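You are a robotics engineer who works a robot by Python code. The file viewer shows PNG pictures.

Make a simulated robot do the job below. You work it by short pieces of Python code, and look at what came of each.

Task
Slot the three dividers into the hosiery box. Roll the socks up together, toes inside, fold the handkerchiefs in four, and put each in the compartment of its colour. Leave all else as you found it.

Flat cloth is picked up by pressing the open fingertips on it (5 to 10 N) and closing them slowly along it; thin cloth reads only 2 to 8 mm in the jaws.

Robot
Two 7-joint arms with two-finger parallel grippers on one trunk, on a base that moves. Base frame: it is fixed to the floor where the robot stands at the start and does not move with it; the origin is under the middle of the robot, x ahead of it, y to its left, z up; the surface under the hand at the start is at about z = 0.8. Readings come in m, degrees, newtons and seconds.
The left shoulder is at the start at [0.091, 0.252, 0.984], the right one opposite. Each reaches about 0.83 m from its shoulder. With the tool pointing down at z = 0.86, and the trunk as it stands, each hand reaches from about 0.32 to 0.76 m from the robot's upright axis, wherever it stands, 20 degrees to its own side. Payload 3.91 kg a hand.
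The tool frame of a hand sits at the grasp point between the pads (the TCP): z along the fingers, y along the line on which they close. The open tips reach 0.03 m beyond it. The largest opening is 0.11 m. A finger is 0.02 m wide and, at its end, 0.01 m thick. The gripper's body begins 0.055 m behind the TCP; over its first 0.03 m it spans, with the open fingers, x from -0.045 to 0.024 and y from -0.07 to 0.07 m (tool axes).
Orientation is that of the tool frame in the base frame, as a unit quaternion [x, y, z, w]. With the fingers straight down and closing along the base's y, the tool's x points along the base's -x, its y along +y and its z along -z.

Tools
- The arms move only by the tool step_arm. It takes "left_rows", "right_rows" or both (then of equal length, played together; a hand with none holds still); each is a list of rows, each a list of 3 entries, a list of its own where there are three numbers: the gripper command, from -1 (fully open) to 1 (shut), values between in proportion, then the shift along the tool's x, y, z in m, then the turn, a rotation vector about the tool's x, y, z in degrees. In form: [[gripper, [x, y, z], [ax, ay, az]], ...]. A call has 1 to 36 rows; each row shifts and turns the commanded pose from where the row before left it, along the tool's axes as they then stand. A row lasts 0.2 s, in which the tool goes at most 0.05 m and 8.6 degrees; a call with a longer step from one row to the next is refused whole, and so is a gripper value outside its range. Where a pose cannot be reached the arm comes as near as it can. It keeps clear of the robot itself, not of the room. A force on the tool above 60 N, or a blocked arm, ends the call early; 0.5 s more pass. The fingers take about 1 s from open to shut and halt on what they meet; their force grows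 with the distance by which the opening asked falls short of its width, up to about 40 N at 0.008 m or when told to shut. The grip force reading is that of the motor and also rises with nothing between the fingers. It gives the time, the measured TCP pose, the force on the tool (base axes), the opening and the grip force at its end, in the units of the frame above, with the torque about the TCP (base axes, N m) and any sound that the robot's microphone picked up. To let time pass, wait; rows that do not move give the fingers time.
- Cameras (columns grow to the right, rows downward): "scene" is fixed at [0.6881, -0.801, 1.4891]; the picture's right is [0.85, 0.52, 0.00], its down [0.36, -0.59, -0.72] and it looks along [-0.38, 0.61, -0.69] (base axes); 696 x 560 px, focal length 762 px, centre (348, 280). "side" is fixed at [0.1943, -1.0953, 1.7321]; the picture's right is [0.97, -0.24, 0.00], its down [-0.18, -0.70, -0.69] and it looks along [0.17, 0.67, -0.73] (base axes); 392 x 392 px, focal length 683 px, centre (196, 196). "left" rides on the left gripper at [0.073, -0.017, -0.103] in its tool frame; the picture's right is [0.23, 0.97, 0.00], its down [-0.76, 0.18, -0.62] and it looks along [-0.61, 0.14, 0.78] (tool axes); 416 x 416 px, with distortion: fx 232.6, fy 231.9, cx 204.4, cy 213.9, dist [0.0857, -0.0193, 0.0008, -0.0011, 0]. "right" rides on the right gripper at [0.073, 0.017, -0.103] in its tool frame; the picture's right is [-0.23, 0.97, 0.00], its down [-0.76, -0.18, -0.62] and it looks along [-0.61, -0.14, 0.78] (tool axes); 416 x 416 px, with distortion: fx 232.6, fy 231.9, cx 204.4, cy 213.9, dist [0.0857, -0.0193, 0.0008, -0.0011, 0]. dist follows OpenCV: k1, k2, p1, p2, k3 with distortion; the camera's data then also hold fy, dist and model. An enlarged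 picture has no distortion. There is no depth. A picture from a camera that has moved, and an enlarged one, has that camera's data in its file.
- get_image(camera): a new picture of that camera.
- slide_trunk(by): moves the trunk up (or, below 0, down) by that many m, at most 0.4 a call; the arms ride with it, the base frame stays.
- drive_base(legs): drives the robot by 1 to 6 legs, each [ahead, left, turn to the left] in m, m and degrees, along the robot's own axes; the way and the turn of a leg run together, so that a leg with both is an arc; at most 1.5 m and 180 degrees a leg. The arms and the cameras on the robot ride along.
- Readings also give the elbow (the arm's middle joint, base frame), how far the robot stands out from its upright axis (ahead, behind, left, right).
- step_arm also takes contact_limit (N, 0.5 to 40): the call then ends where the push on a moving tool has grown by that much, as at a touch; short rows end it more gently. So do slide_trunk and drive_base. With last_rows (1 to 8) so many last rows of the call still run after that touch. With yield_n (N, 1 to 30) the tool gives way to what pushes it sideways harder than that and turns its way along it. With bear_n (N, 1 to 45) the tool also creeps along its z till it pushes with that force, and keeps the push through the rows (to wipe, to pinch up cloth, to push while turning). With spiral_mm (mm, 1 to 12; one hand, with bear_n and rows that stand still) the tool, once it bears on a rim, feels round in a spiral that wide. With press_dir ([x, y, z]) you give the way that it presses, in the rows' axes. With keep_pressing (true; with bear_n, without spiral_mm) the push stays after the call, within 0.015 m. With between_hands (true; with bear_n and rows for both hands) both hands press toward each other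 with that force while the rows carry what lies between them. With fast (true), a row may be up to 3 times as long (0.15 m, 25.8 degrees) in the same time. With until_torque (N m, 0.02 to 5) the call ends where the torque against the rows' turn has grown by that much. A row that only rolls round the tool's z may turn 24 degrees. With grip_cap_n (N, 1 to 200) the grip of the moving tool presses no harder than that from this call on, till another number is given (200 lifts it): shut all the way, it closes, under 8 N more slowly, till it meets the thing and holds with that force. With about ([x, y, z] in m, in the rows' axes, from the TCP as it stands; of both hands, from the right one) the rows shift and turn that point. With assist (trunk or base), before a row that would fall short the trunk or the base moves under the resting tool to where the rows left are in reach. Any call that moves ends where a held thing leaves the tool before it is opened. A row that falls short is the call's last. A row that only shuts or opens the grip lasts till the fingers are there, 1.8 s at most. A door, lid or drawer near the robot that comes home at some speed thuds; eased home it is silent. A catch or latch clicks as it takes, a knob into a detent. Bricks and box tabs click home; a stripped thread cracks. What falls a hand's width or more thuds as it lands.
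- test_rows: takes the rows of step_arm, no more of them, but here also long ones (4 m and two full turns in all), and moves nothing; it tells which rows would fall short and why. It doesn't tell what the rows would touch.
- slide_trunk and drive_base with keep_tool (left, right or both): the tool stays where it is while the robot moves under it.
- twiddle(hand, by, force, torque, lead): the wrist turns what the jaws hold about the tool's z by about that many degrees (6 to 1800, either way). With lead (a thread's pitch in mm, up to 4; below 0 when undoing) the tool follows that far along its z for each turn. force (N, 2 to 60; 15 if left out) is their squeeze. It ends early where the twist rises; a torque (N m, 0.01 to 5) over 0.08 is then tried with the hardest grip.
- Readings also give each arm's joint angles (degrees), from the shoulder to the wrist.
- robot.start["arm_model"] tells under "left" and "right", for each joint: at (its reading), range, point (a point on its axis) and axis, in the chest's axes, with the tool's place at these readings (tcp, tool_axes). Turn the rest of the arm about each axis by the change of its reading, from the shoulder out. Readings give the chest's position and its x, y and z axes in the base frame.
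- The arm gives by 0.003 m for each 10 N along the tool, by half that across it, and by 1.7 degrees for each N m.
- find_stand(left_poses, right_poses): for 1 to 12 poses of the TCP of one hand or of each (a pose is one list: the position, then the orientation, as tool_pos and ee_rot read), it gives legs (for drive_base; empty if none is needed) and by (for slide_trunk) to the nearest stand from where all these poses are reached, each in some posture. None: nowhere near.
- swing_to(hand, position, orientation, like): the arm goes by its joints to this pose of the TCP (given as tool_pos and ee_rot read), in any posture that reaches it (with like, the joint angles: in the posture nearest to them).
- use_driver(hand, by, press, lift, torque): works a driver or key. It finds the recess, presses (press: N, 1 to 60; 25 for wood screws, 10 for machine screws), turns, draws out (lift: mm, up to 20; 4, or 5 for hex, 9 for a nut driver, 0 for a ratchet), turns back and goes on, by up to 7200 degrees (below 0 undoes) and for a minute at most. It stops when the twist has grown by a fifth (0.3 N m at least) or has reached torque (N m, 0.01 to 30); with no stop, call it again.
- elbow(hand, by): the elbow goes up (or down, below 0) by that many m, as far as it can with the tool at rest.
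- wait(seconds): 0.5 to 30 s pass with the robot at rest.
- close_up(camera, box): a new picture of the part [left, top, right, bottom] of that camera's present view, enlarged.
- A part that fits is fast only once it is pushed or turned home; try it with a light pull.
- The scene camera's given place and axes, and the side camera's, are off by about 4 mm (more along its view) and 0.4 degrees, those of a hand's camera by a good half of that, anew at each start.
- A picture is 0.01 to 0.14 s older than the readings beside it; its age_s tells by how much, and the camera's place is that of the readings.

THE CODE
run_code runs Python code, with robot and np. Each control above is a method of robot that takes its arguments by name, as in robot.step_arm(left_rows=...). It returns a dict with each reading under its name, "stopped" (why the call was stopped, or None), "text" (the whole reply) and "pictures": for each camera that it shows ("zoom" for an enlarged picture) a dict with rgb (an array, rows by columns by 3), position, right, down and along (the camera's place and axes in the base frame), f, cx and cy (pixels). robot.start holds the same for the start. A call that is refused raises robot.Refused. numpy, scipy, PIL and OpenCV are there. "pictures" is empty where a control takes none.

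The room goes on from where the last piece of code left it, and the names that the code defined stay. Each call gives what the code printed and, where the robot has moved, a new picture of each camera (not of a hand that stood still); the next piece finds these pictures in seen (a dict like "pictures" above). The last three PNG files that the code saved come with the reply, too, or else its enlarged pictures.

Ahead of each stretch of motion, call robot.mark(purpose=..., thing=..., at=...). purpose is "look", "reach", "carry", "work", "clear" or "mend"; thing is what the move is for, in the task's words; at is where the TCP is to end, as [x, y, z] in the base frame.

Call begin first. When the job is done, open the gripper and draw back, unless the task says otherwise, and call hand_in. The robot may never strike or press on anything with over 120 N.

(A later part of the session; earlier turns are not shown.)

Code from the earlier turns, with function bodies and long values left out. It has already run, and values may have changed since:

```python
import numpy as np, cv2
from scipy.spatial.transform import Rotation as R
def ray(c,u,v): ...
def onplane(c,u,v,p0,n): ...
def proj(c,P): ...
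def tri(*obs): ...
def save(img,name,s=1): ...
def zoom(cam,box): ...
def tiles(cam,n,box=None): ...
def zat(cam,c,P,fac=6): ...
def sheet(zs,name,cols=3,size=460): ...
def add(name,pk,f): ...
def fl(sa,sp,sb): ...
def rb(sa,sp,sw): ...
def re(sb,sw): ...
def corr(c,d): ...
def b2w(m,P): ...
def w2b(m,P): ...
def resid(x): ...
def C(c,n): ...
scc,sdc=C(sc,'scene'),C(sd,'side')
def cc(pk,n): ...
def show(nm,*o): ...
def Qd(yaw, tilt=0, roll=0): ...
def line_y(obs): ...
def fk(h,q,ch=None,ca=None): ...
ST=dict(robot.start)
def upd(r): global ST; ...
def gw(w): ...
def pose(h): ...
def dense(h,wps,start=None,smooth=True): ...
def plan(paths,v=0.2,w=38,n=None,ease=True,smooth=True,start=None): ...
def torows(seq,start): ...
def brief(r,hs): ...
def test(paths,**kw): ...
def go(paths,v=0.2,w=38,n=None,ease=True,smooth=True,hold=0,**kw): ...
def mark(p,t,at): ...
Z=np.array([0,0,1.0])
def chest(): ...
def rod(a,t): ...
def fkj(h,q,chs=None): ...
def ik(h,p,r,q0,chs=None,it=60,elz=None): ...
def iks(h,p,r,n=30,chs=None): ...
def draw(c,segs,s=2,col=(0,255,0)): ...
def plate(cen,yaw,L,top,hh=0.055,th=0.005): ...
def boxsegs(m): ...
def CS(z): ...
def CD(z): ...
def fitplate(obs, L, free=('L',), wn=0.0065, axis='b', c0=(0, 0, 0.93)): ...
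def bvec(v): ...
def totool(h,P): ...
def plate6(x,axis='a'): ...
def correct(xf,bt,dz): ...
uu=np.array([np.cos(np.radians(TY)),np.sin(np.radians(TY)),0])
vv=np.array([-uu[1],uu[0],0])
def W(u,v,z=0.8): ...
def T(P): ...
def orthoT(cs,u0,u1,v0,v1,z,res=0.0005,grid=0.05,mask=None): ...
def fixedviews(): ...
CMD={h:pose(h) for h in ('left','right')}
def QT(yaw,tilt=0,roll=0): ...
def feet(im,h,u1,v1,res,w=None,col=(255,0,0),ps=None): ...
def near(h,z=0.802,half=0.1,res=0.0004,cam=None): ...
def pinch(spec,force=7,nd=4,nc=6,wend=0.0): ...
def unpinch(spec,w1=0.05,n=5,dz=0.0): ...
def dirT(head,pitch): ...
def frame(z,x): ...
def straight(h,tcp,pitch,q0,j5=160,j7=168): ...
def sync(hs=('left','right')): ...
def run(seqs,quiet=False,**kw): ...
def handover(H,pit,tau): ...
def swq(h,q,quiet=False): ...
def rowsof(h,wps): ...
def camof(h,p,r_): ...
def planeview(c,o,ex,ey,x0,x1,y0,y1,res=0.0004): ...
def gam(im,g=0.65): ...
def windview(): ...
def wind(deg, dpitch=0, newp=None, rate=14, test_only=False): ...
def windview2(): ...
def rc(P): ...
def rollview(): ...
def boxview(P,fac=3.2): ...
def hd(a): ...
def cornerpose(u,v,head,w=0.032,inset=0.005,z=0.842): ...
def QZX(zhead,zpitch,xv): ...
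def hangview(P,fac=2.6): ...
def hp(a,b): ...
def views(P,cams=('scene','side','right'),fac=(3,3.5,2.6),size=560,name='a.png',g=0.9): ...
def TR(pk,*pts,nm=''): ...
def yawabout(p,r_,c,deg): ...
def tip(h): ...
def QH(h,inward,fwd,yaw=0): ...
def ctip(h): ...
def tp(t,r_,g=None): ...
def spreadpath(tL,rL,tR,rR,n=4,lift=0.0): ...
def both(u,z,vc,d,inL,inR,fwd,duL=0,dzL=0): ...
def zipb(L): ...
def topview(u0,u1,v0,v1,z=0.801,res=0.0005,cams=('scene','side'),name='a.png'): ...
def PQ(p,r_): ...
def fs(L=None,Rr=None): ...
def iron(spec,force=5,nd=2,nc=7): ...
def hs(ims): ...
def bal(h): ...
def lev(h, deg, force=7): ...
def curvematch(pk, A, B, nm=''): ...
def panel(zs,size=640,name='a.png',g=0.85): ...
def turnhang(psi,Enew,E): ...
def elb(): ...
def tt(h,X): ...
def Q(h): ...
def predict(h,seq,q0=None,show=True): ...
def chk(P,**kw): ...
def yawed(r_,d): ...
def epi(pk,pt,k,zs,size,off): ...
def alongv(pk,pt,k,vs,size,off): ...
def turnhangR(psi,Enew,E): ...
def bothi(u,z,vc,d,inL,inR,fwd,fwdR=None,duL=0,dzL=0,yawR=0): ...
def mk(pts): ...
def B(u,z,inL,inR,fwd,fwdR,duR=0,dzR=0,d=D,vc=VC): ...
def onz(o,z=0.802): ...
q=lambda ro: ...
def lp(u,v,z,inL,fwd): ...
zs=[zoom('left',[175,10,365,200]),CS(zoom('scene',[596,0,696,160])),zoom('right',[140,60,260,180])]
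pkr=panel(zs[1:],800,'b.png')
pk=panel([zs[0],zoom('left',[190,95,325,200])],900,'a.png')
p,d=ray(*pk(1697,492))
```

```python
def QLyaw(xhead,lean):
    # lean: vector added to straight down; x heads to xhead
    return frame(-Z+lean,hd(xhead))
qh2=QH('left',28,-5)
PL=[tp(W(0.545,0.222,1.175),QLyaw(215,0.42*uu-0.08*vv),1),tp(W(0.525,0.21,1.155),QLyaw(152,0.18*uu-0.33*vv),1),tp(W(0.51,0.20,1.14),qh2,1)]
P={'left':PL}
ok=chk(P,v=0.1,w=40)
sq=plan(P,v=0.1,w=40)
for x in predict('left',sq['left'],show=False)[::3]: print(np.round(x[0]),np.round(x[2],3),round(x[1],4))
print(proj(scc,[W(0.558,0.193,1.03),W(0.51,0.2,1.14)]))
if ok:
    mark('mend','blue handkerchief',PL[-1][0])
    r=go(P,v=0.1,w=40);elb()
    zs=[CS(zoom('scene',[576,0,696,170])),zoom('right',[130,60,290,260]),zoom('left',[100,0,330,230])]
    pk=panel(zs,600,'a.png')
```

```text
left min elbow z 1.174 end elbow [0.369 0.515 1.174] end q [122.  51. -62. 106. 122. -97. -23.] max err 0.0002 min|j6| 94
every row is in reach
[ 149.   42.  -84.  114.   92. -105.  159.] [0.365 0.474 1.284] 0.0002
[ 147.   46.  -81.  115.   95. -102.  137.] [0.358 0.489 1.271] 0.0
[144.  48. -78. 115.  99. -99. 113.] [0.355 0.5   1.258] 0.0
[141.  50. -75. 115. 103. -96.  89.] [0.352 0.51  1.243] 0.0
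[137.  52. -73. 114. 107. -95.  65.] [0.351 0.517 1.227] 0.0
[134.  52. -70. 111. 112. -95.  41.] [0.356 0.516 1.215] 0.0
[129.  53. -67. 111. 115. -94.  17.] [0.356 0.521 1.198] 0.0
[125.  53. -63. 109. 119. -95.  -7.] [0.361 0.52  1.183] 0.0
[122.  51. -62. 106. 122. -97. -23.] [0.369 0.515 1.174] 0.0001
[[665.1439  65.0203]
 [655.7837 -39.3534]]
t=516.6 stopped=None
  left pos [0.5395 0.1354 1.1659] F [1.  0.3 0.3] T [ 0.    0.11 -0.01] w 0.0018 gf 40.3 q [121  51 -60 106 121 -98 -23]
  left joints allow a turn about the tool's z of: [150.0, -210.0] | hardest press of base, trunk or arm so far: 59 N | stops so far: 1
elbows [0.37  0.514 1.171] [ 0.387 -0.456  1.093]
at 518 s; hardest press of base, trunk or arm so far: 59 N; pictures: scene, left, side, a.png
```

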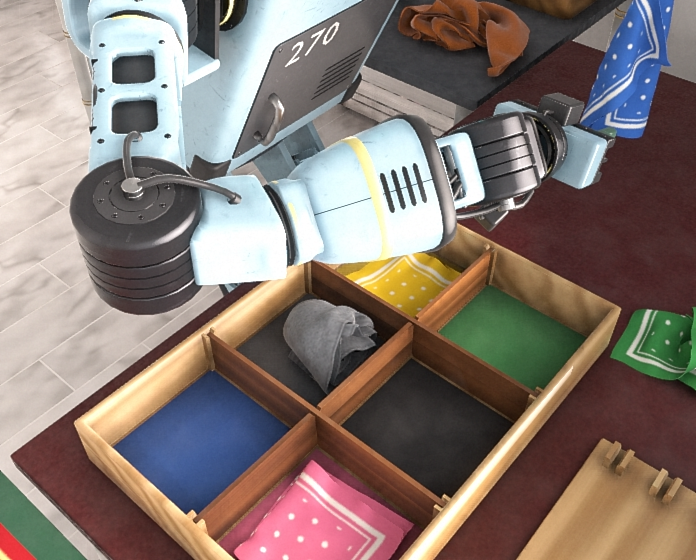

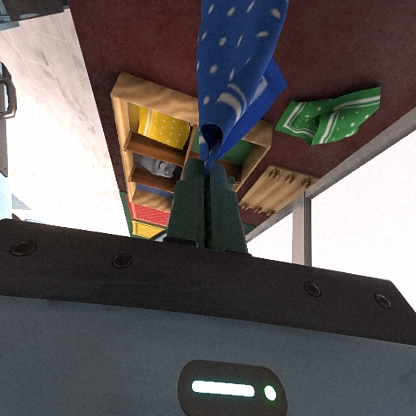

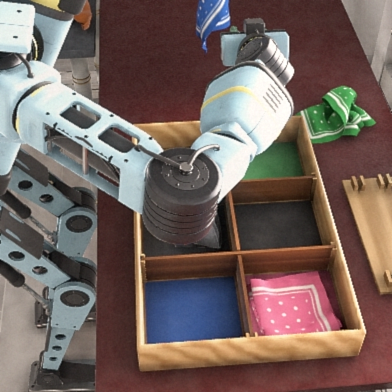

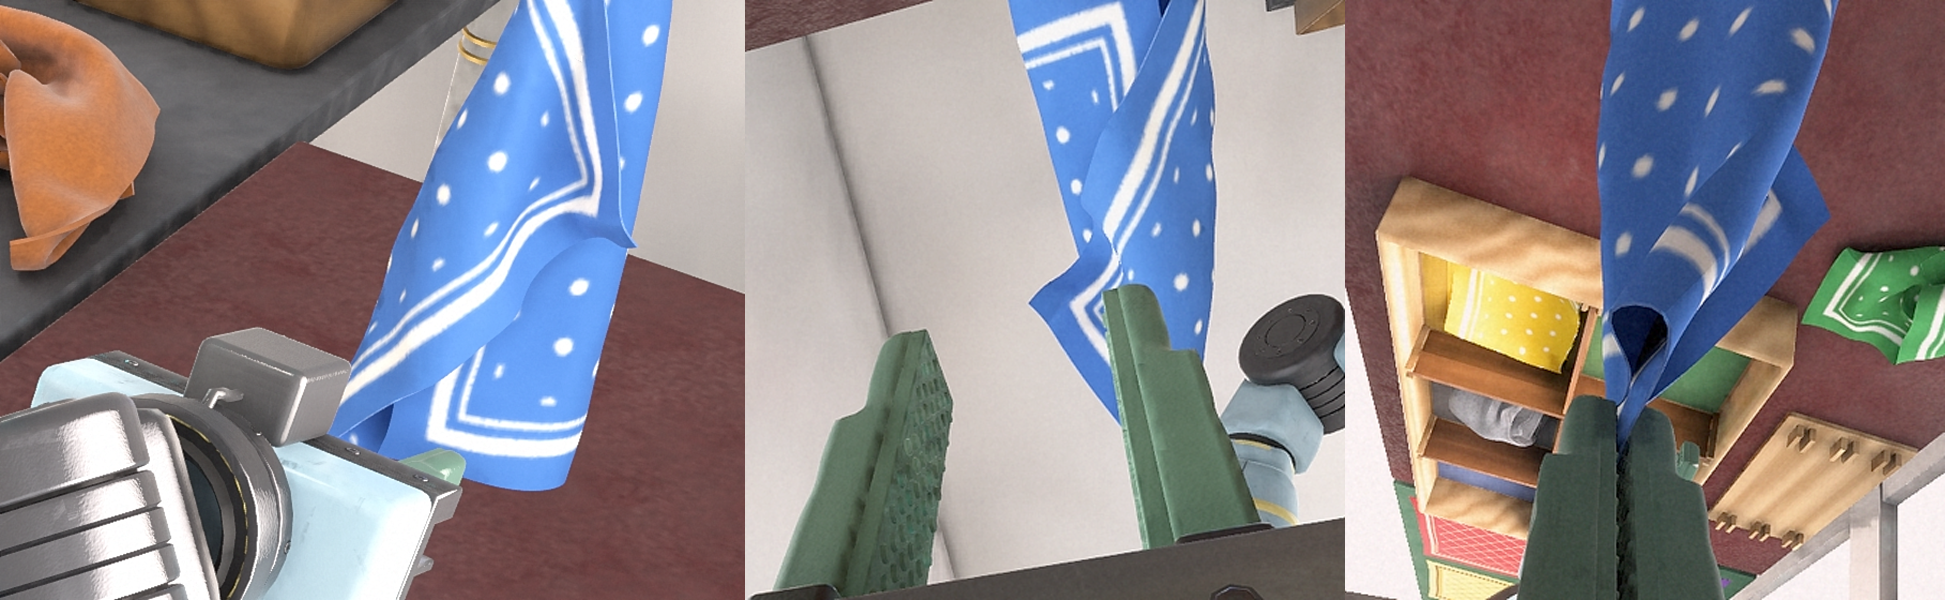

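```python
A,e=tri(pk(635,247),pk(1029,303),pk(1831,213));print('corner',T(A),e,np.linalg.norm(A-tip('left')))
TR(pk,(598,213),(1068,300),nm='stripe corner')
TR(pk,(598,213),(1783,210),nm='stripe corner L')
print('E_up');U=curvematch(pk,[(1050,335),(1075,370),(1100,400),(1118,422)],[(635,247),(624,222),(619,180),(616,120),(611,60),(607,2)],'up')
U=curvematch(pk,[(1800,250),(1760,300),(1720,345),(1680,385)],[(635,247),(624,222),(619,180),(616,120),(611,60),(607,2)],'upL')
print('side');S=curvematch(pk,[(1050,283),(1072,265),(1087,243),(1084,210),(1090,165),(1112,110),(1140,60)],[(635,247),(600,238),(570,245),(540,268),(522,295),(517,318),(470,355),(400,400),(340,440)],'side')
```

```text
corner [0.5652 0.1925 1.0279] [0.0061, 0.0085, 0.0054] 0.12428070350886189
stripe corner [0.5504 0.1807 1.0359] [0.0034, 0.0034]
stripe corner L [0.5452 0.1955 1.0304] [0.0021, 0.0021]
E_up
up (1050, 335) [626. 226.] [0.562 0.165 1.045] 0.0
up (1075, 370) [619. 172.] [0.555 0.165 1.061] 0.0001
up (1100, 400) [616. 115.] [0.547 0.169 1.077] 0.0001
up (1118, 422) [612.  72.] [0.541 0.171 1.089] 0.0001
upL (1800, 250) [630. 237.] [0.559 0.185 1.031] 0.0
upL (1760, 300) [618. 160.] [0.548 0.182 1.057] 0.0
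upL (1720, 345) [612.  68.] [0.536 0.185 1.084] 0.0
upL (1680, 385) [607.   2.] [0.527 0.186 1.104] 0.0011
side
side (1050, 283) [634. 247.] [0.56  0.188 1.026] 0.0
side (1072, 265) [612. 241.] [0.55  0.196 1.022] 0.0001
side (1087, 243) [599. 238.] [0.542 0.208 1.015] 0.0
side (1084, 210) [620. 243.] [0.542 0.235 1.001] 0.0001
side (1090, 165) [635. 247.] [0.537 0.274 0.982] 0.0001
side (1112, 110) [629. 246.] [0.52  0.325 0.955] 0.0001
side (1140, 60) [610. 241.] [0.498 0.377 0.927] 0.0
at 518 s; hardest press of base, trunk or arm so far: 59 N; pictures: none, as the robot has not moved
```

```python
zs=[CS(zoom('scene',[606,0,696,110])),zoom('right',[175,100,255,200]),zoom('left',[200,30,310,170])]
pk=panel(zs,620,'a.png')
print([z['rgb'].shape for z in zs])
```

```text
[(560, 696, 3), (416, 416, 3), (416, 416, 3)]
at 518 s; hardest press of base, trunk or arm so far: 59 N; pictures: none, as the robot has not moved
```

```python
pk=panel(zs,600,'a.png')
```

```text
at 518 s; hardest press of base, trunk or arm so far: 59 N; pictures: a.png
```

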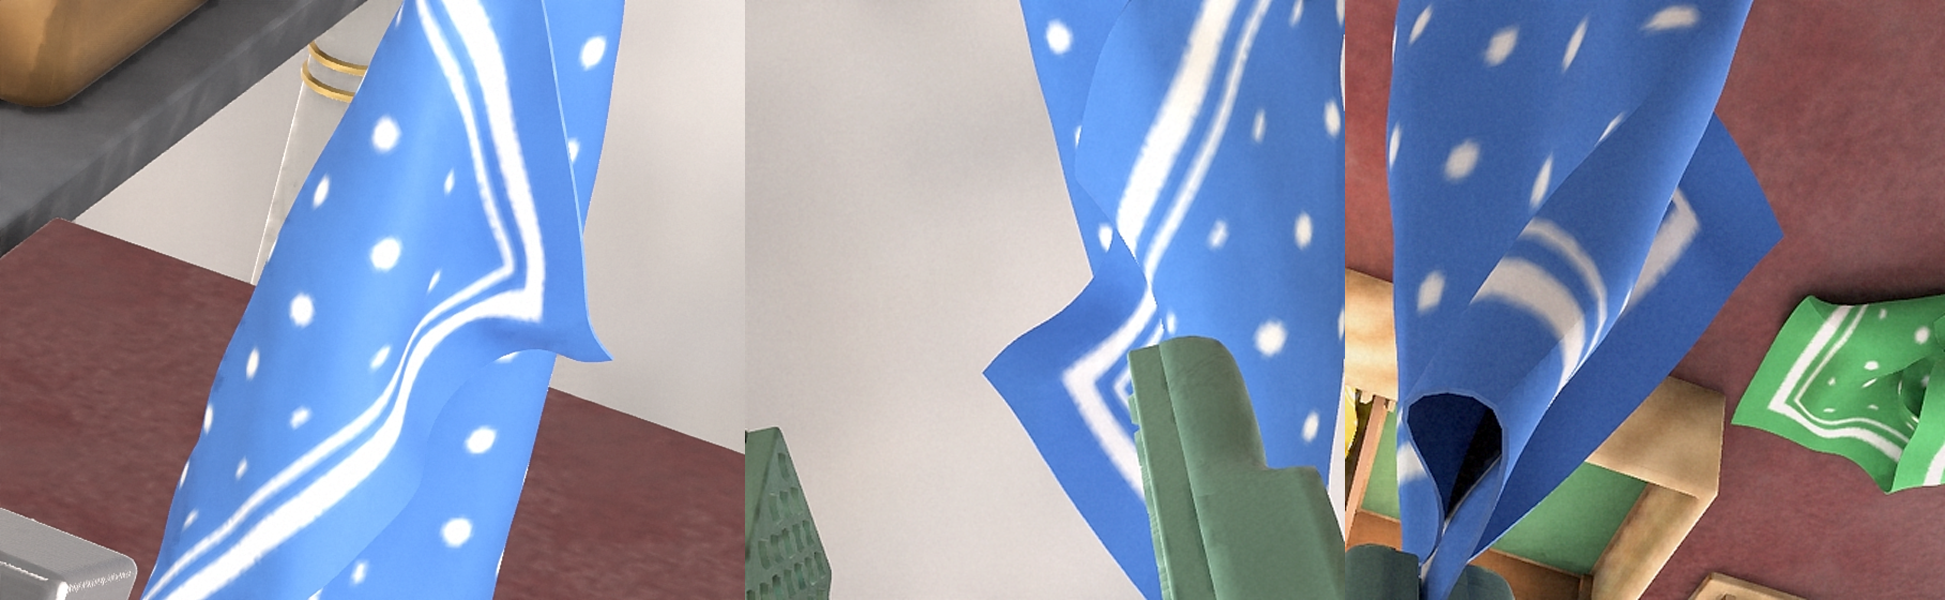

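```python
for nm,a,b,c in [('corner',(612,359),(982,373),(1783,236)),('stripe',(543,320),(1062,373),(1701,226))]:
    for pr in ((a,b),(a,c),(b,c),(a,b,c)):
        X,e=tri(*[pk(*x) for x in pr]);print(nm,np.round(T(X),4),e)
Eu=[(612,359),(595,340),(587,310),(583,240),(570,160),(557,80),(543,2)]
U=curvematch(pk,[(1020,420),(1055,475),(1100,540),(1140,595)],Eu,'up')
UL=curvematch(pk,[(1735,300),(1680,360),(1620,420),(1560,480)],Eu,'upL')
Es=[(612,359),(580,358),(550,350),(515,353),(480,375),(450,405),(432,435),(420,485)]
S=curvematch(pk,[(1010,345),(1050,318),(1080,292)],Es,'side')
SL=curvematch(pk,[(1768,200),(1745,155),(1718,116)],Es,'sideL')
```

```text
corner [0.569  0.1867 1.0337] [0.0022, 0.0022]
corner [0.5633 0.1995 1.0282] [0.0004, 0.0004]
corner [0.5674 0.1993 1.0319] [0.0056, 0.0056]
corner [0.5665 0.1973 1.0306] [0.0023, 0.0065, 0.0049]
stripe [0.5519 0.1872 1.0371] [0.0019, 0.0019]
stripe [0.5466 0.1987 1.0322] [0.0003, 0.0003]
stripe [0.5502 0.1999 1.0364] [0.0047, 0.0047]
stripe [0.5494 0.197  1.0345] [0.0022, 0.0058, 0.0041]
up (1020, 420) [593. 334.] [0.564 0.179 1.043] 0.0
up (1055, 475) [585. 272.] [0.559 0.177 1.056] 0.0
up (1100, 540) [575. 193.] [0.552 0.177 1.072] 0.0001
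up (1140, 595) [564. 123.] [0.545 0.176 1.086] 0.0001
upL (1735, 300) [587. 311.] [0.557 0.192 1.041] 0.0
upL (1680, 360) [576. 197.] [0.547 0.194 1.063] 0.0
upL (1620, 420) [560. 100.] [0.538 0.194 1.082] 0.0001
upL (1560, 480) [544.   8.] [0.529 0.195 1.1  ] 0.0
side (1010, 345) [612. 359.] [0.565 0.197 1.029] 0.0003
side (1050, 318) [572. 356.] [0.555 0.201 1.025] 0.0
side (1080, 292) [547. 350.] [0.548 0.206 1.022] 0.0
sideL (1768, 200) [588. 358.] [0.558 0.203 1.025] 0.0001
sideL (1745, 155) [560. 353.] [0.55  0.208 1.022] 0.0
sideL (1718, 116) [531. 352.] [0.543 0.21  1.018] 0.0001
at 518 s; hardest press of base, trunk or arm so far: 59 N; pictures: none, as the robot has not moved
```

```python
tl=tip('left');psi=-35;M=R.from_euler('z',psi,degrees=True)
ray_p,ray_d=ray(*pk(982,373));s=(0.198-T(ray_p)[1])/(ray_d@vv);C0=ray_p+s*ray_d;print('corner by right cam',T(C0))
tv=lambda a:a[0]*uu+a[1]*vv+a[2]*Z
newtip=W(0.51,0.205,1.135)
C1=newtip+M.apply(C0-tl);eu=M.apply(tv(np.array([-0.47,-0.08,0.88])));es=M.apply(tv(np.array([-0.8,0.48,-0.35])))
print('C1',T(C1),'es heading',np.degrees(np.arctan2(es@vv,es@uu)))
zR=dirT(106,-20);qr=frame(zR,-eu)
G=C1+0.016*eu+0.024*es
P={'left':[tp(newtip,M*CMD['left'][1],1)],'right':[tp(G-0.085*zR,qr,gw(0.035))]}
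print(T(G),T(G-0.085*zR))
ok=chk(P,v=0.08,w=22)
print(chk({'right':[P['right'][0],tp(G,qr)]}))
if ok:
    mark('reach','blue handkerchief',G-0.03*zR)
    r=go(P,v=0.08,w=22,hold=2);elb()
```

```text
corner by right cam [0.5724 0.198  1.0341]
C1 [0.5589 0.1677 1.0296] es heading 114.0362434679265
[0.5429 0.1914 1.0353] [0.5649 0.1147 1.0643]
left min elbow z 1.165 end elbow [0.407 0.474 1.165] end q [ 119.   42.  -60.   94.  126. -113.  -55.] max err 0.0002 min|j6| 98
right min elbow z 1.085 end elbow [ 0.456 -0.34   1.09 ] end q [107.  24. -75.  88. 135. -52. -80.] max err 0.0001 min|j6| 30
every row is in reach
right min elbow z 1.080 end elbow [ 0.468 -0.285  1.08 ] end q [106.  14. -80.  86. 131. -44. -77.] max err 0.0000 min|j6| 31
every row is in reach
True
t=520.1 stopped=None
  left pos [0.547  0.1356 1.1604] F [0.9 0.1 0. ] T [0.   0.09 0.02] w 0.0018 gf 40.1 q [ 123   44  -68   94  128 -109  -58]
  right pos [0.5801 0.0014 1.0746] F [1.3 1.3 1.5] T [-0.24  0.06  0.18] w 0.0358 gf 0.1 q [106  24 -75  88 135 -52 -80]
  left joints allow a turn about the tool's z of: [110.0, -260.0] | right joints allow a turn about the tool's z of: [270.0, -100.0] | hardest press of base, trunk or arm so far: 59 N | stops so far: 1
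elbows [0.397 0.482 1.185] [ 0.455 -0.339  1.091]
at 520 s; hardest press of base, trunk or arm so far: 59 N; pictures: scene, right, left, side
```

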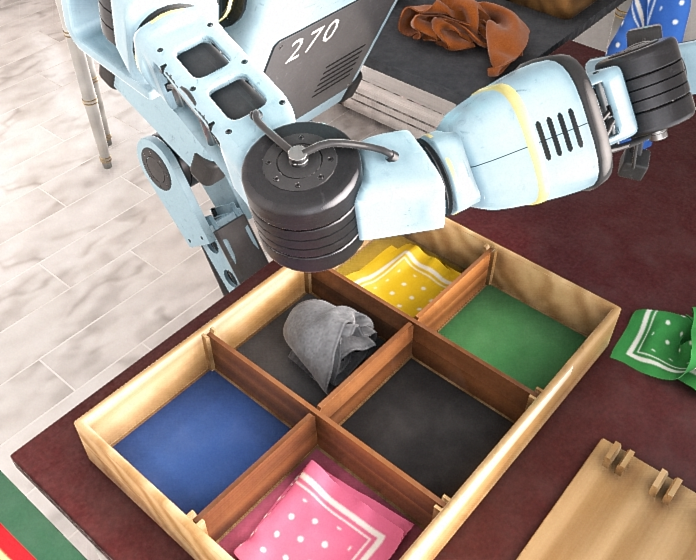

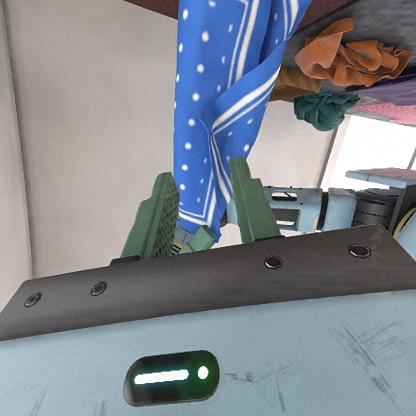

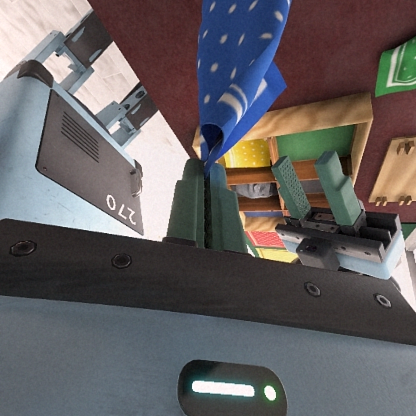

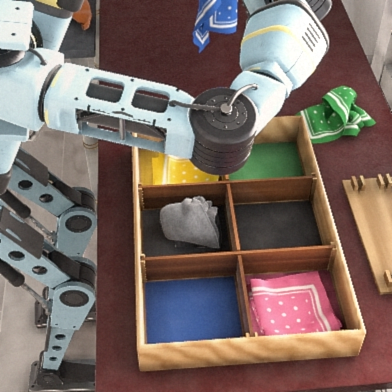

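```python
zs=[CS(zoom('scene',[586,0,696,130])),zoom('right',[140,70,270,200]),zoom('left',[190,30,330,190])]
pk=panel(zs,600,'a.png')
```

```text
at 520 s; hardest press of base, trunk or arm so far: 59 N; pictures: a.png
```

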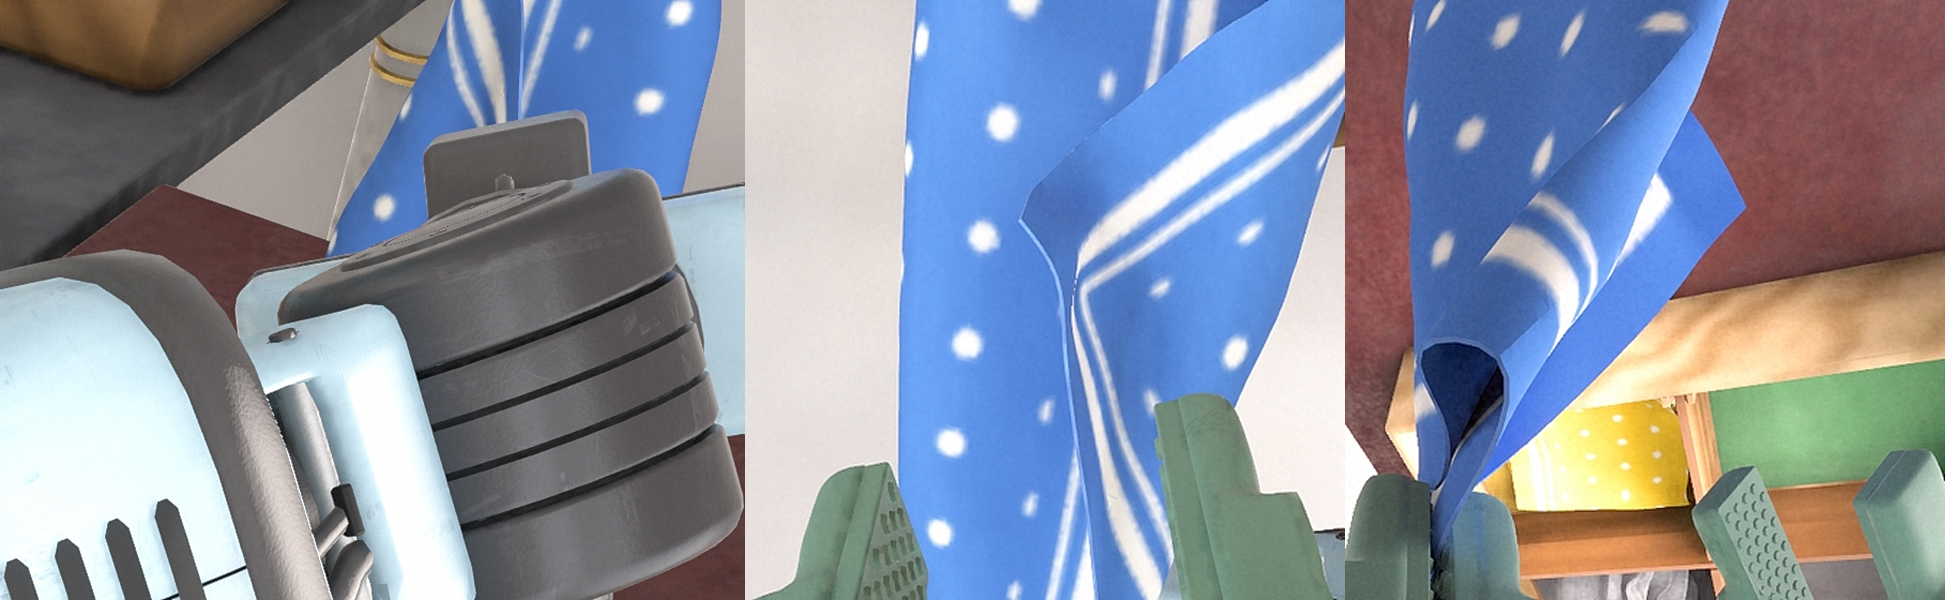

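```python
pr,rr=pose('right');w=ST['right_grip_width']
for nm,pt in [('+y inner +x',(0.01,w/2,0.03)),('+y inner -x',(-0.01,w/2,0.03)),('-y inner +x',(0.01,-w/2,0.03)),('-y inner -x',(-0.01,-w/2,0.03)),('-y outer -x',(-0.01,-w/2-0.01,0.03))]:
    uv=proj(pk.zs[2],[pr+rr.apply(pt)])[0];s=600/416;print(nm,np.round([(uv[0]+0.5)*s-0.5+1345,(uv[1]+0.5)*s-0.5]))
X,e=tri(pk(1020,220),pk(1746,207));print('corner',T(X),e,tt('right',X));Cn=X
X,e=tri(pk(1079,250),pk(1671,200));print('stripe',T(X),e,tt('right',X))
U=curvematch(pk,[(1715,245),(1680,285),(1630,335),(1570,392)],[(1020,220),(1045,250),(1060,290),(1068,370),(1080,460),(1090,550),(1095,598)],'up')
for X in U: print(tt('right',X))
S=curvematch(pk,[(1730,170),(1712,140),(1695,113)],[(1020,220),(1030,188),(1060,160),(1100,127),(1150,88),(1220,30)],'side')
for X in S: print(tt('right',X))
```

```text
+y inner +x [1776.  492.]
+y inner -x [1738.  538.]
-y inner +x [1908.  484.]
-y inner -x [1868.  536.]
-y outer -x [1911.  535.]
corner [0.5531 0.1771 1.0264] [0.0002, 0.0002] [0.0148 0.0005 0.1021]
stripe [0.5382 0.185  1.0295] [0.0, 0.0] [0.004  0.0093 0.112 ]
up (1715, 245) [1052.  270.] [0.547 0.175 1.034] 0.0001
up (1680, 285) [1066.  353.] [0.54  0.178 1.049] 0.0
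up (1630, 335) [1078.  449.] [0.533 0.184 1.068] 0.0001
up (1570, 392) [1089.  539.] [0.525 0.191 1.088] 0.0002
[0.0057 0.0043 0.0993]
[-0.0105  0.0034  0.0987]
[-0.0316  0.0015  0.0994]
[-0.0545 -0.001   0.1008]
side (1730, 170) [1020.  220.] [0.551 0.186 1.026] 0.0
side (1712, 140) [1041.  178.] [0.547 0.188 1.017] 0.0
side (1695, 113) [1046.  173.] [0.544 0.194 1.016] 0.0
[ 0.0124 -0.0005  0.1111]
[0.0175 0.0049 0.117 ]
[0.0164 0.0056 0.1236]
at 520 s; hardest press of base, trunk or arm so far: 59 N; pictures: none, as the robot has not moved
```

```python
zf=zoom('left',[255,135,365,245]);pkf=panel([zf],900,'a.png')
im=cv2.resize(zf['rgb'],(900,900),interpolation=cv2.INTER_CUBIC).copy()
for sy in (1,-1):
    pts=[pr+rr.apply(p) for p in [(0.01,sy*w/2,0.0),(0.01,sy*w/2,0.03),(-0.01,sy*w/2,0.03),(-0.01,sy*w/2,0.0)]]+[pr+rr.apply(p) for p in [(-0.01,sy*(w/2+0.01),0.0),(-0.01,sy*(w/2+0.01),0.03),(0.01,sy*(w/2+0.01),0.03)]]
    uv=(proj(zf,pts)+0.5)*900/416-0.5
    cv2.polylines(im,[uv.astype(np.int32)],False,(255,255,0),1,cv2.LINE_AA)
save(gam(im,0.8),'a.png')
```

```text
at 520 s; hardest press of base, trunk or arm so far: 59 N; pictures: a.png
```

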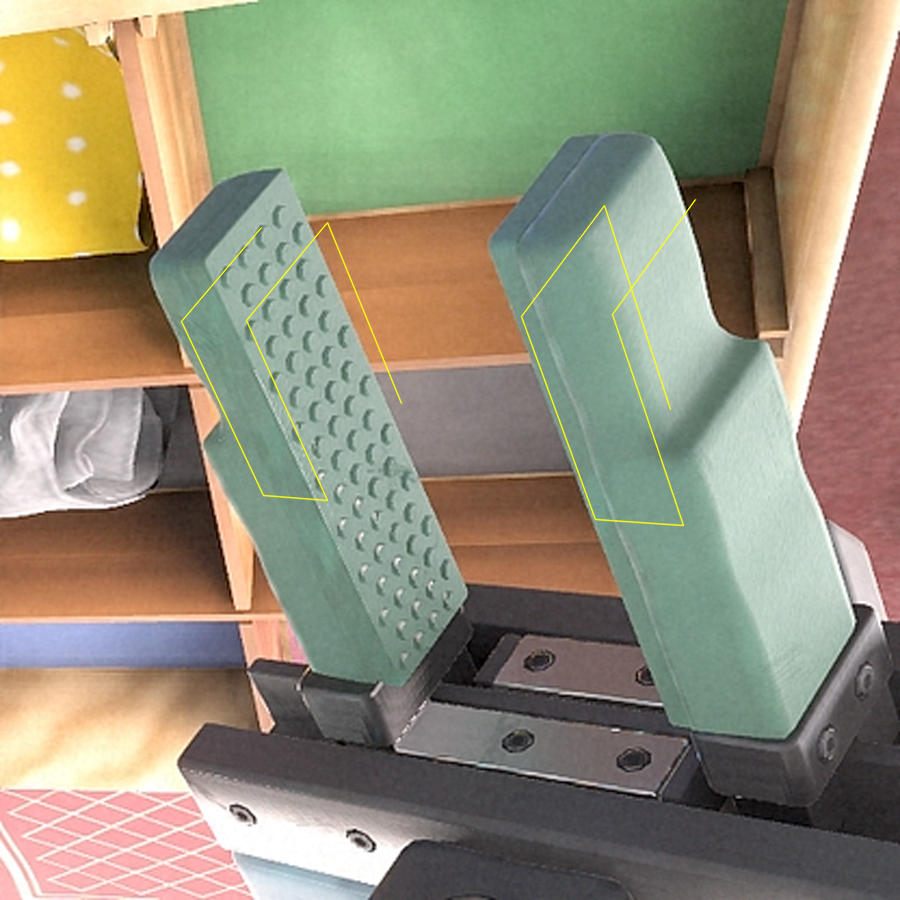

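```python
obs=[((0.01,w/2,0.03),(287,170)),((-0.01,w/2,0.03),(206,260)),((0.01,-w/2,0.03),(570,136)),((-0.01,-w/2,0.03),(489,243))]
A_=[];b_=[]
for pt,px in obs:
    p,d=ray(*pkf(*px));Mx=np.eye(3)-np.outer(d,d);A_.append(Mx);b_.append(Mx@(pr+rr.apply(pt)-p))
A_=np.vstack(A_+[0.15*np.eye(3)]);b_=np.concatenate(b_+[np.zeros(3)])
dl=np.linalg.lstsq(A_,b_,rcond=None)[0];print('shift of left cam',T(dl),rr.inv().apply(dl))
def sh(o,dl):
    c=dict(o[0]);c['position']=np.array(c['position'])+dl;return (c,o[1],o[2])
X,e=tri(pk(1020,220),sh(pk(1746,207),dl));print('corner',e,tt('right',X))
X2,e=tri(pk(1079,250),sh(pk(1671,200),dl));print('stripe',e,tt('right',X2))
for a,b in [((1052,270),(1715,245)),((1066,353),(1680,285)),((1078,449),(1630,335))]:
    Y,e=tri(pk(*a),sh(pk(*b),dl));print(tt('right',Y),e)
```

```text
shift of left cam [ 0.0038 -0.0077  0.0038] [-0.0001 -0.0017 -0.0092]
corner [0.0001, 0.0001] [0.0178 0.0012 0.0919]
stripe [0.0003, 0.0003] [0.0071 0.0099 0.1021]
[0.009  0.0051 0.089 ] [0.0002, 0.0002]
[-0.0065  0.0045  0.0883] [0.0006, 0.0006]
[-0.0271  0.0028  0.089 ] [0.0011, 0.0011]
at 520 s; hardest press of base, trunk or arm so far: 59 N; pictures: none, as the robot has not moved
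```

```python
for a in [(583,37),(650,101),(680,12)]:
    for b in [(1046,410),(1031,503),(951,442),(966,343),(939,533),(983,236)]:
        X_,e=tri(pk(*a),pk(*b))
        if e[0]<0.004: print(a,b,tt('right',X_),e)
```

```text
(583, 37) (1046, 410) [-0.0531 -0.0094  0.1665] [0.0009, 0.0009]
(583, 37) (1031, 503) [-0.0546 -0.0122  0.1209] [0.0021, 0.0021]
(650, 101) (951, 442) [-0.0357 -0.0267  0.1222] [0.002, 0.002]
(650, 101) (966, 343) [-0.0329 -0.0255  0.1722] [0.0018, 0.0018]
(650, 101) (939, 533) [-0.0379 -0.0275  0.0866] [0.002, 0.002]
(650, 101) (983, 236) [-0.0286 -0.0235  0.2466] [0.0014, 0.0014]
(680, 12) (951, 442) [-0.0544 -0.0346  0.1609] [0.0022, 0.0022]
(680, 12) (966, 343) [-0.0521 -0.0336  0.2223] [0.002, 0.002]
(680, 12) (939, 533) [-0.0561 -0.0352  0.1178] [0.0022, 0.0022]
(680, 12) (983, 236) [-0.0486 -0.0318  0.3155] [0.0014, 0.0014]
at 520 s; hardest press of base, trunk or arm so far: 59 N; pictures: none, as the robot has not moved
```

```python
tgt=pr+rr.apply([0.002,0.0075,0.108]);mid=pr+rr.apply([0.002,0.005,0.075])
mark('reach','blue handkerchief',tgt-0.03*zR)
r=go({'right':[tp(mid,qr,gw(0.03)),tp(tgt,qr,gw(0.028))]},v=0.06,hold=1)
zs=[zoom('right',[130,90,280,240]),zoom('left',[200,30,340,170])]
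pk=panel(zs,800,'a.png')
```

```text
t=522.3 stopped=None
  right pos [0.566  0.0715 1.0435] F [1.2 1.2 1.6] T [-0.25  0.05  0.16] w 0.0298 gf 0.1 q [105  16 -79  88 130 -44 -77]
  right joints allow a turn about the tool's z of: [270.0, -100.0] | hardest press of base, trunk or arm so far: 59 N | stops so far: 1
at 522 s; hardest press of base, trunk or arm so far: 59 N; pictures: scene, right, side, a.png
```

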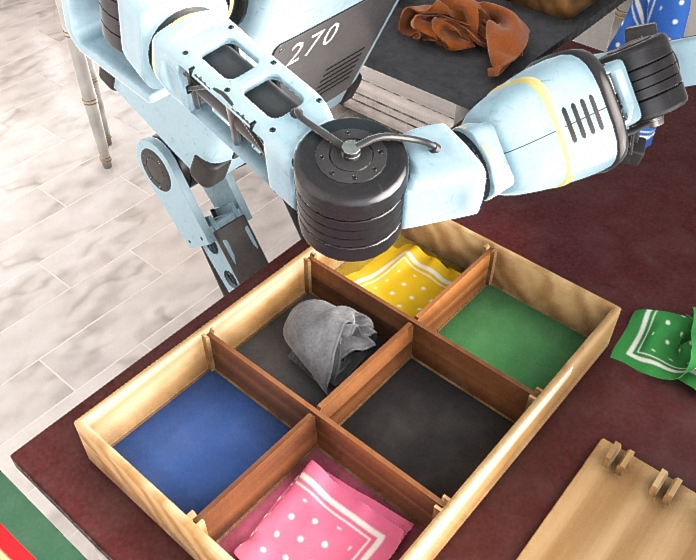

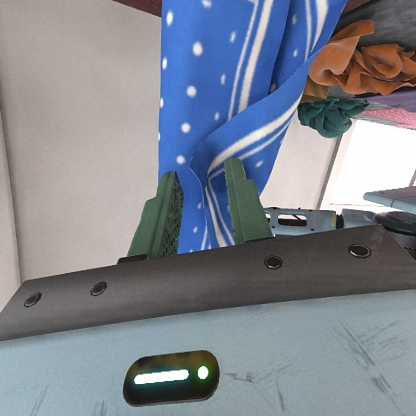

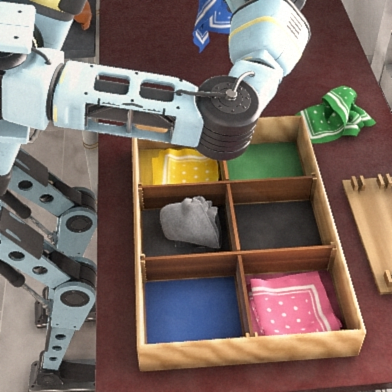

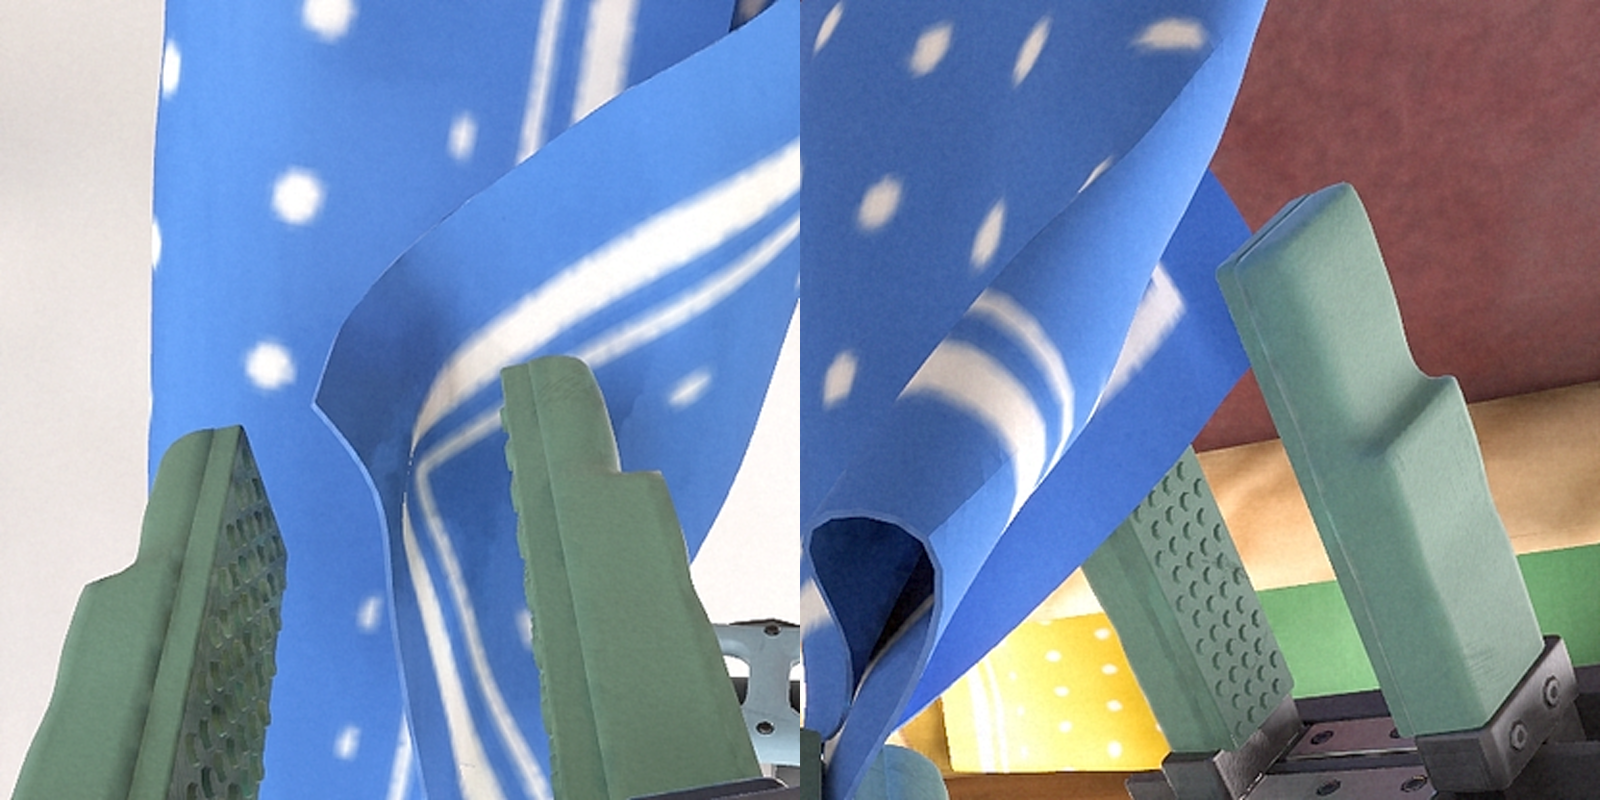

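```python
def tri_rays(rs):
    A=np.zeros((3,3));b=np.zeros(3)
    for p,d in rs: M_=np.eye(3)-np.outer(d,d);A+=M_;b+=M_@p
    X_=np.linalg.solve(A,b);return X_,[round(float(np.linalg.norm(np.cross(X_-p,d))),4) for p,d in rs]
c0=pr+rr.apply([0.073,0.017,-0.103])
for Xo,px in ((X,(315,403)),(X2,(412,450))):
    d0=(Xo-c0)/np.linalg.norm(Xo-c0);Y,e=tri_rays([(c0,d0),ray(*pk(*px))]);print(tt('right',Y),e,'was',tt('right',Xo))
```

```text
[ 0.0121 -0.0058  0.0249] [0.0003, 0.0003] was [ 0.0152 -0.0052  0.0142]
[0.005  0.0038 0.0226] [0.0003, 0.0003] was [0.0045 0.0035 0.0244]
at 522 s; hardest press of base, trunk or arm so far: 59 N; pictures: none, as the robot has not moved
```

```python
p,r_=CMD['right'];p2=p+r_.apply([0.0,0.001,0.006])
r=run({'right':[(p2,r_,gw(0.024)),(p2+r_.apply([0,0,2e-4]),r_,gw(0.012)),(p2,r_,1.0),(p2,r_,1.0),(p2,r_,1.0)]})
zs=[zoom('right',[130,90,280,240]),zoom('left',[180,30,340,190])]
pk=panel(zs,800,'a.png')
print(T(tip('left')),T(tip('right')),np.linalg.norm(tip('left')-tip('right')))
```

```text
t=523.8 stopped=None
  right pos [0.5636 0.0769 1.0409] F [1.3 1.2 1.5] T [-0.24  0.06  0.17] w 0.0018 gf 39.9 q [105  15 -80  88 130 -44 -77]
  right joints allow a turn about the tool's z of: [270.0, -100.0] | hardest press of base, trunk or arm so far: 59 N | stops so far: 1
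[0.5103 0.2055 1.1345] [0.538  0.1874 1.0307] 0.10901346824266177
at 524 s; hardest press of base, trunk or arm so far: 59 N; pictures: scene, right, side, a.png
```

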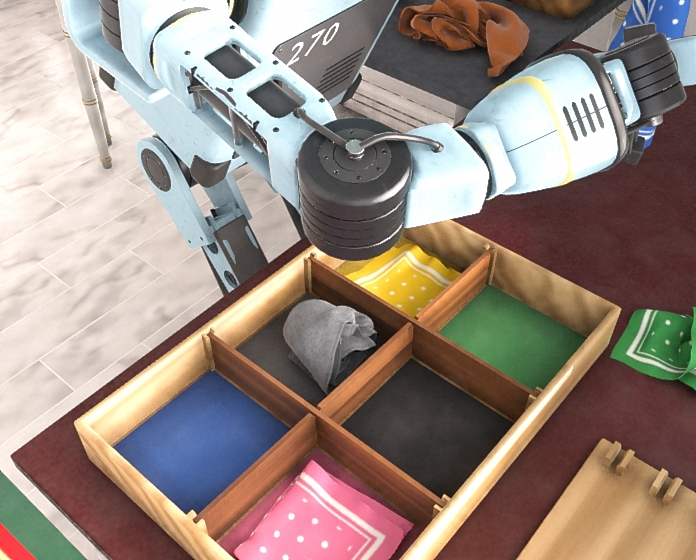

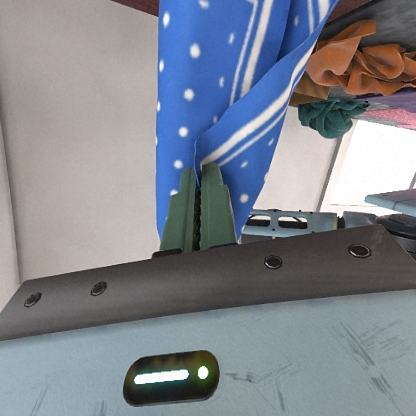

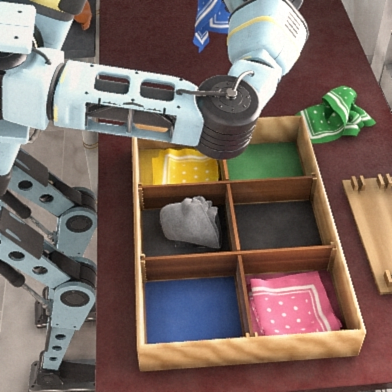

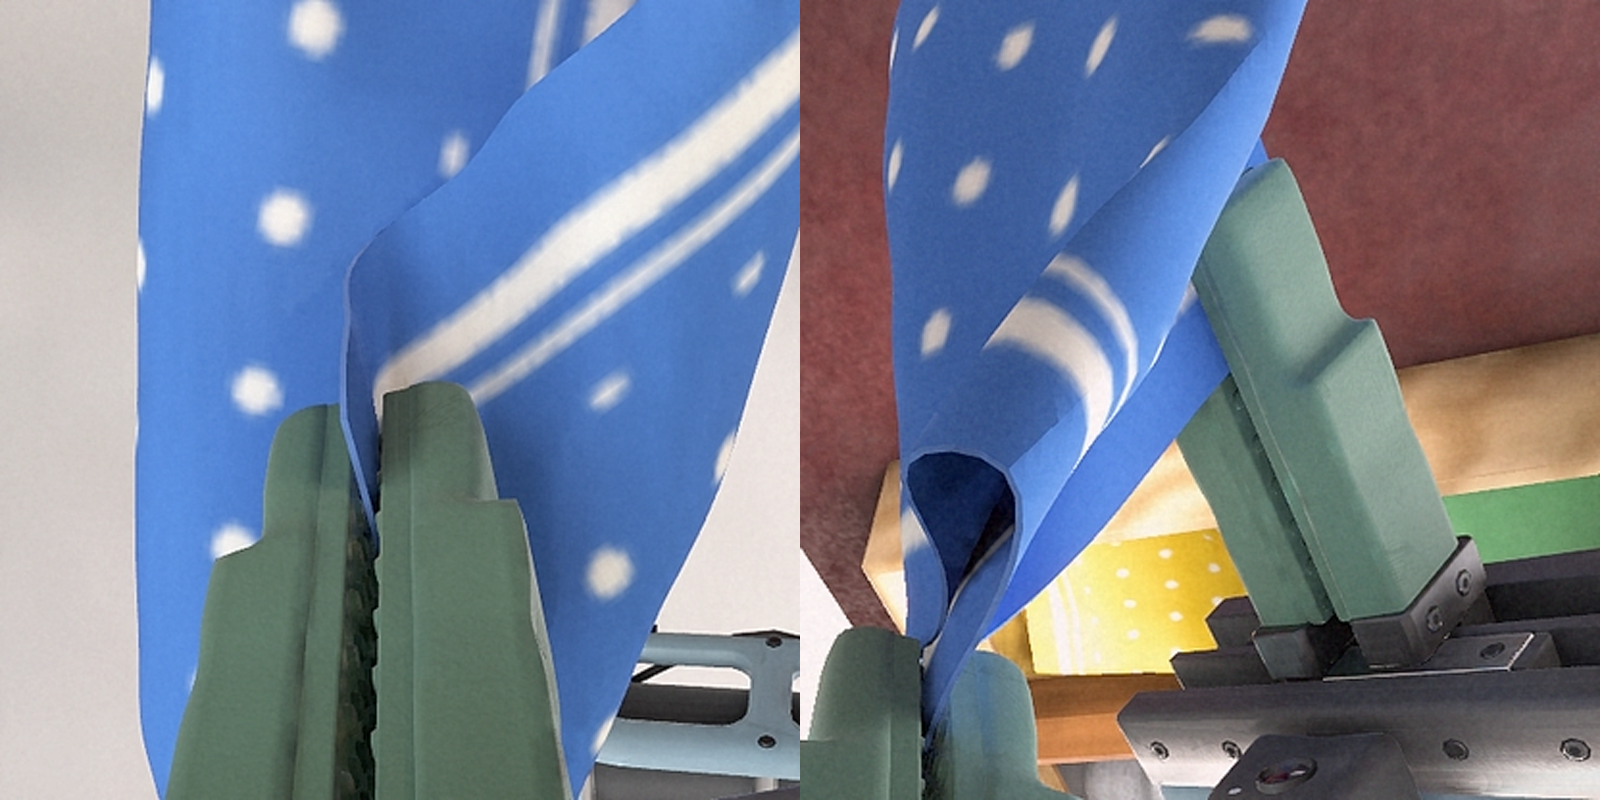

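```python
p,r_=CMD['left'];dirn=(tip('left')-tip('right'));dirn/=np.linalg.norm(dirn);dirn=dirn-0.6*r_.apply([0,0,1]);dirn/=np.linalg.norm(dirn)
mark('mend','blue handkerchief',p+0.03*dirn)
F0=np.array(ST['left_force'])
S=[(p,r_,1.0),(p+0.001*dirn,r_,1.0)]+[(p+s*dirn,r_,1.0) for s in (0.003,0.007,0.011,0.015,0.019,0.023)]
r=run({'left':S},grip_cap_n=2,contact_limit=7)
print(r['text'][:700])
zs=[zoom('right',[100,40,320,260]),zoom('left',[150,30,340,220])]
pk=panel(zs,800,'a.png')
```

```text
t=525.9 stopped=None
  left pos [0.5461 0.1413 1.1838] F [0.8 0.1 0.1] T [ 0.    0.09 -0.02] w 0.0019 gf 3.3 q [ 130   44  -72   92  132 -110  -59]
  left joints allow a turn about the tool's z of: [110.0, -250.0] | hardest press of base, trunk or arm so far: 59 N | stops so far: 1
time_s: 525.9
left_tool_pos: [0.5461, 0.1413, 1.1838]
left_ee_rot: [0.886, 0.394, -0.239, 0.059]
left_force: [0.8, 0.1, 0.1]
left_wrist_torque: [0.0, 0.09, -0.02]
left_grip_width: 0.0019
left_finger_force: 3.3
left_joint angles: [130.3, 44.1, -71.9, 91.9, 131.8, -109.5, -59.3]
left_elbow: [0.459, 0.419, 1.2071]
right_tool_pos: [0.5635, 0.0769, 1.0414]
right_ee_rot: [0.703, -0.42, -0.355, -0.451]
right_force: [1.3, 1.3, 1.5]
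right_wrist_torque: [-0.25, 0.06, 0.17]
right_grip_width: 0.0018
right_finger_force: 40.0
right_joint angles: [105.2, 15.2, -79.7, 87.6, 130.1, -43.6, -76.9]
right_elbow: [0.4179, -0.357, 1.0769]
left joints allow a turn about the tool's z of: [110.0, -250.0]
trunk travel
at 527 s; hardest press of base, trunk or arm so far: 59 N; pictures: scene, left, side, a.png
```

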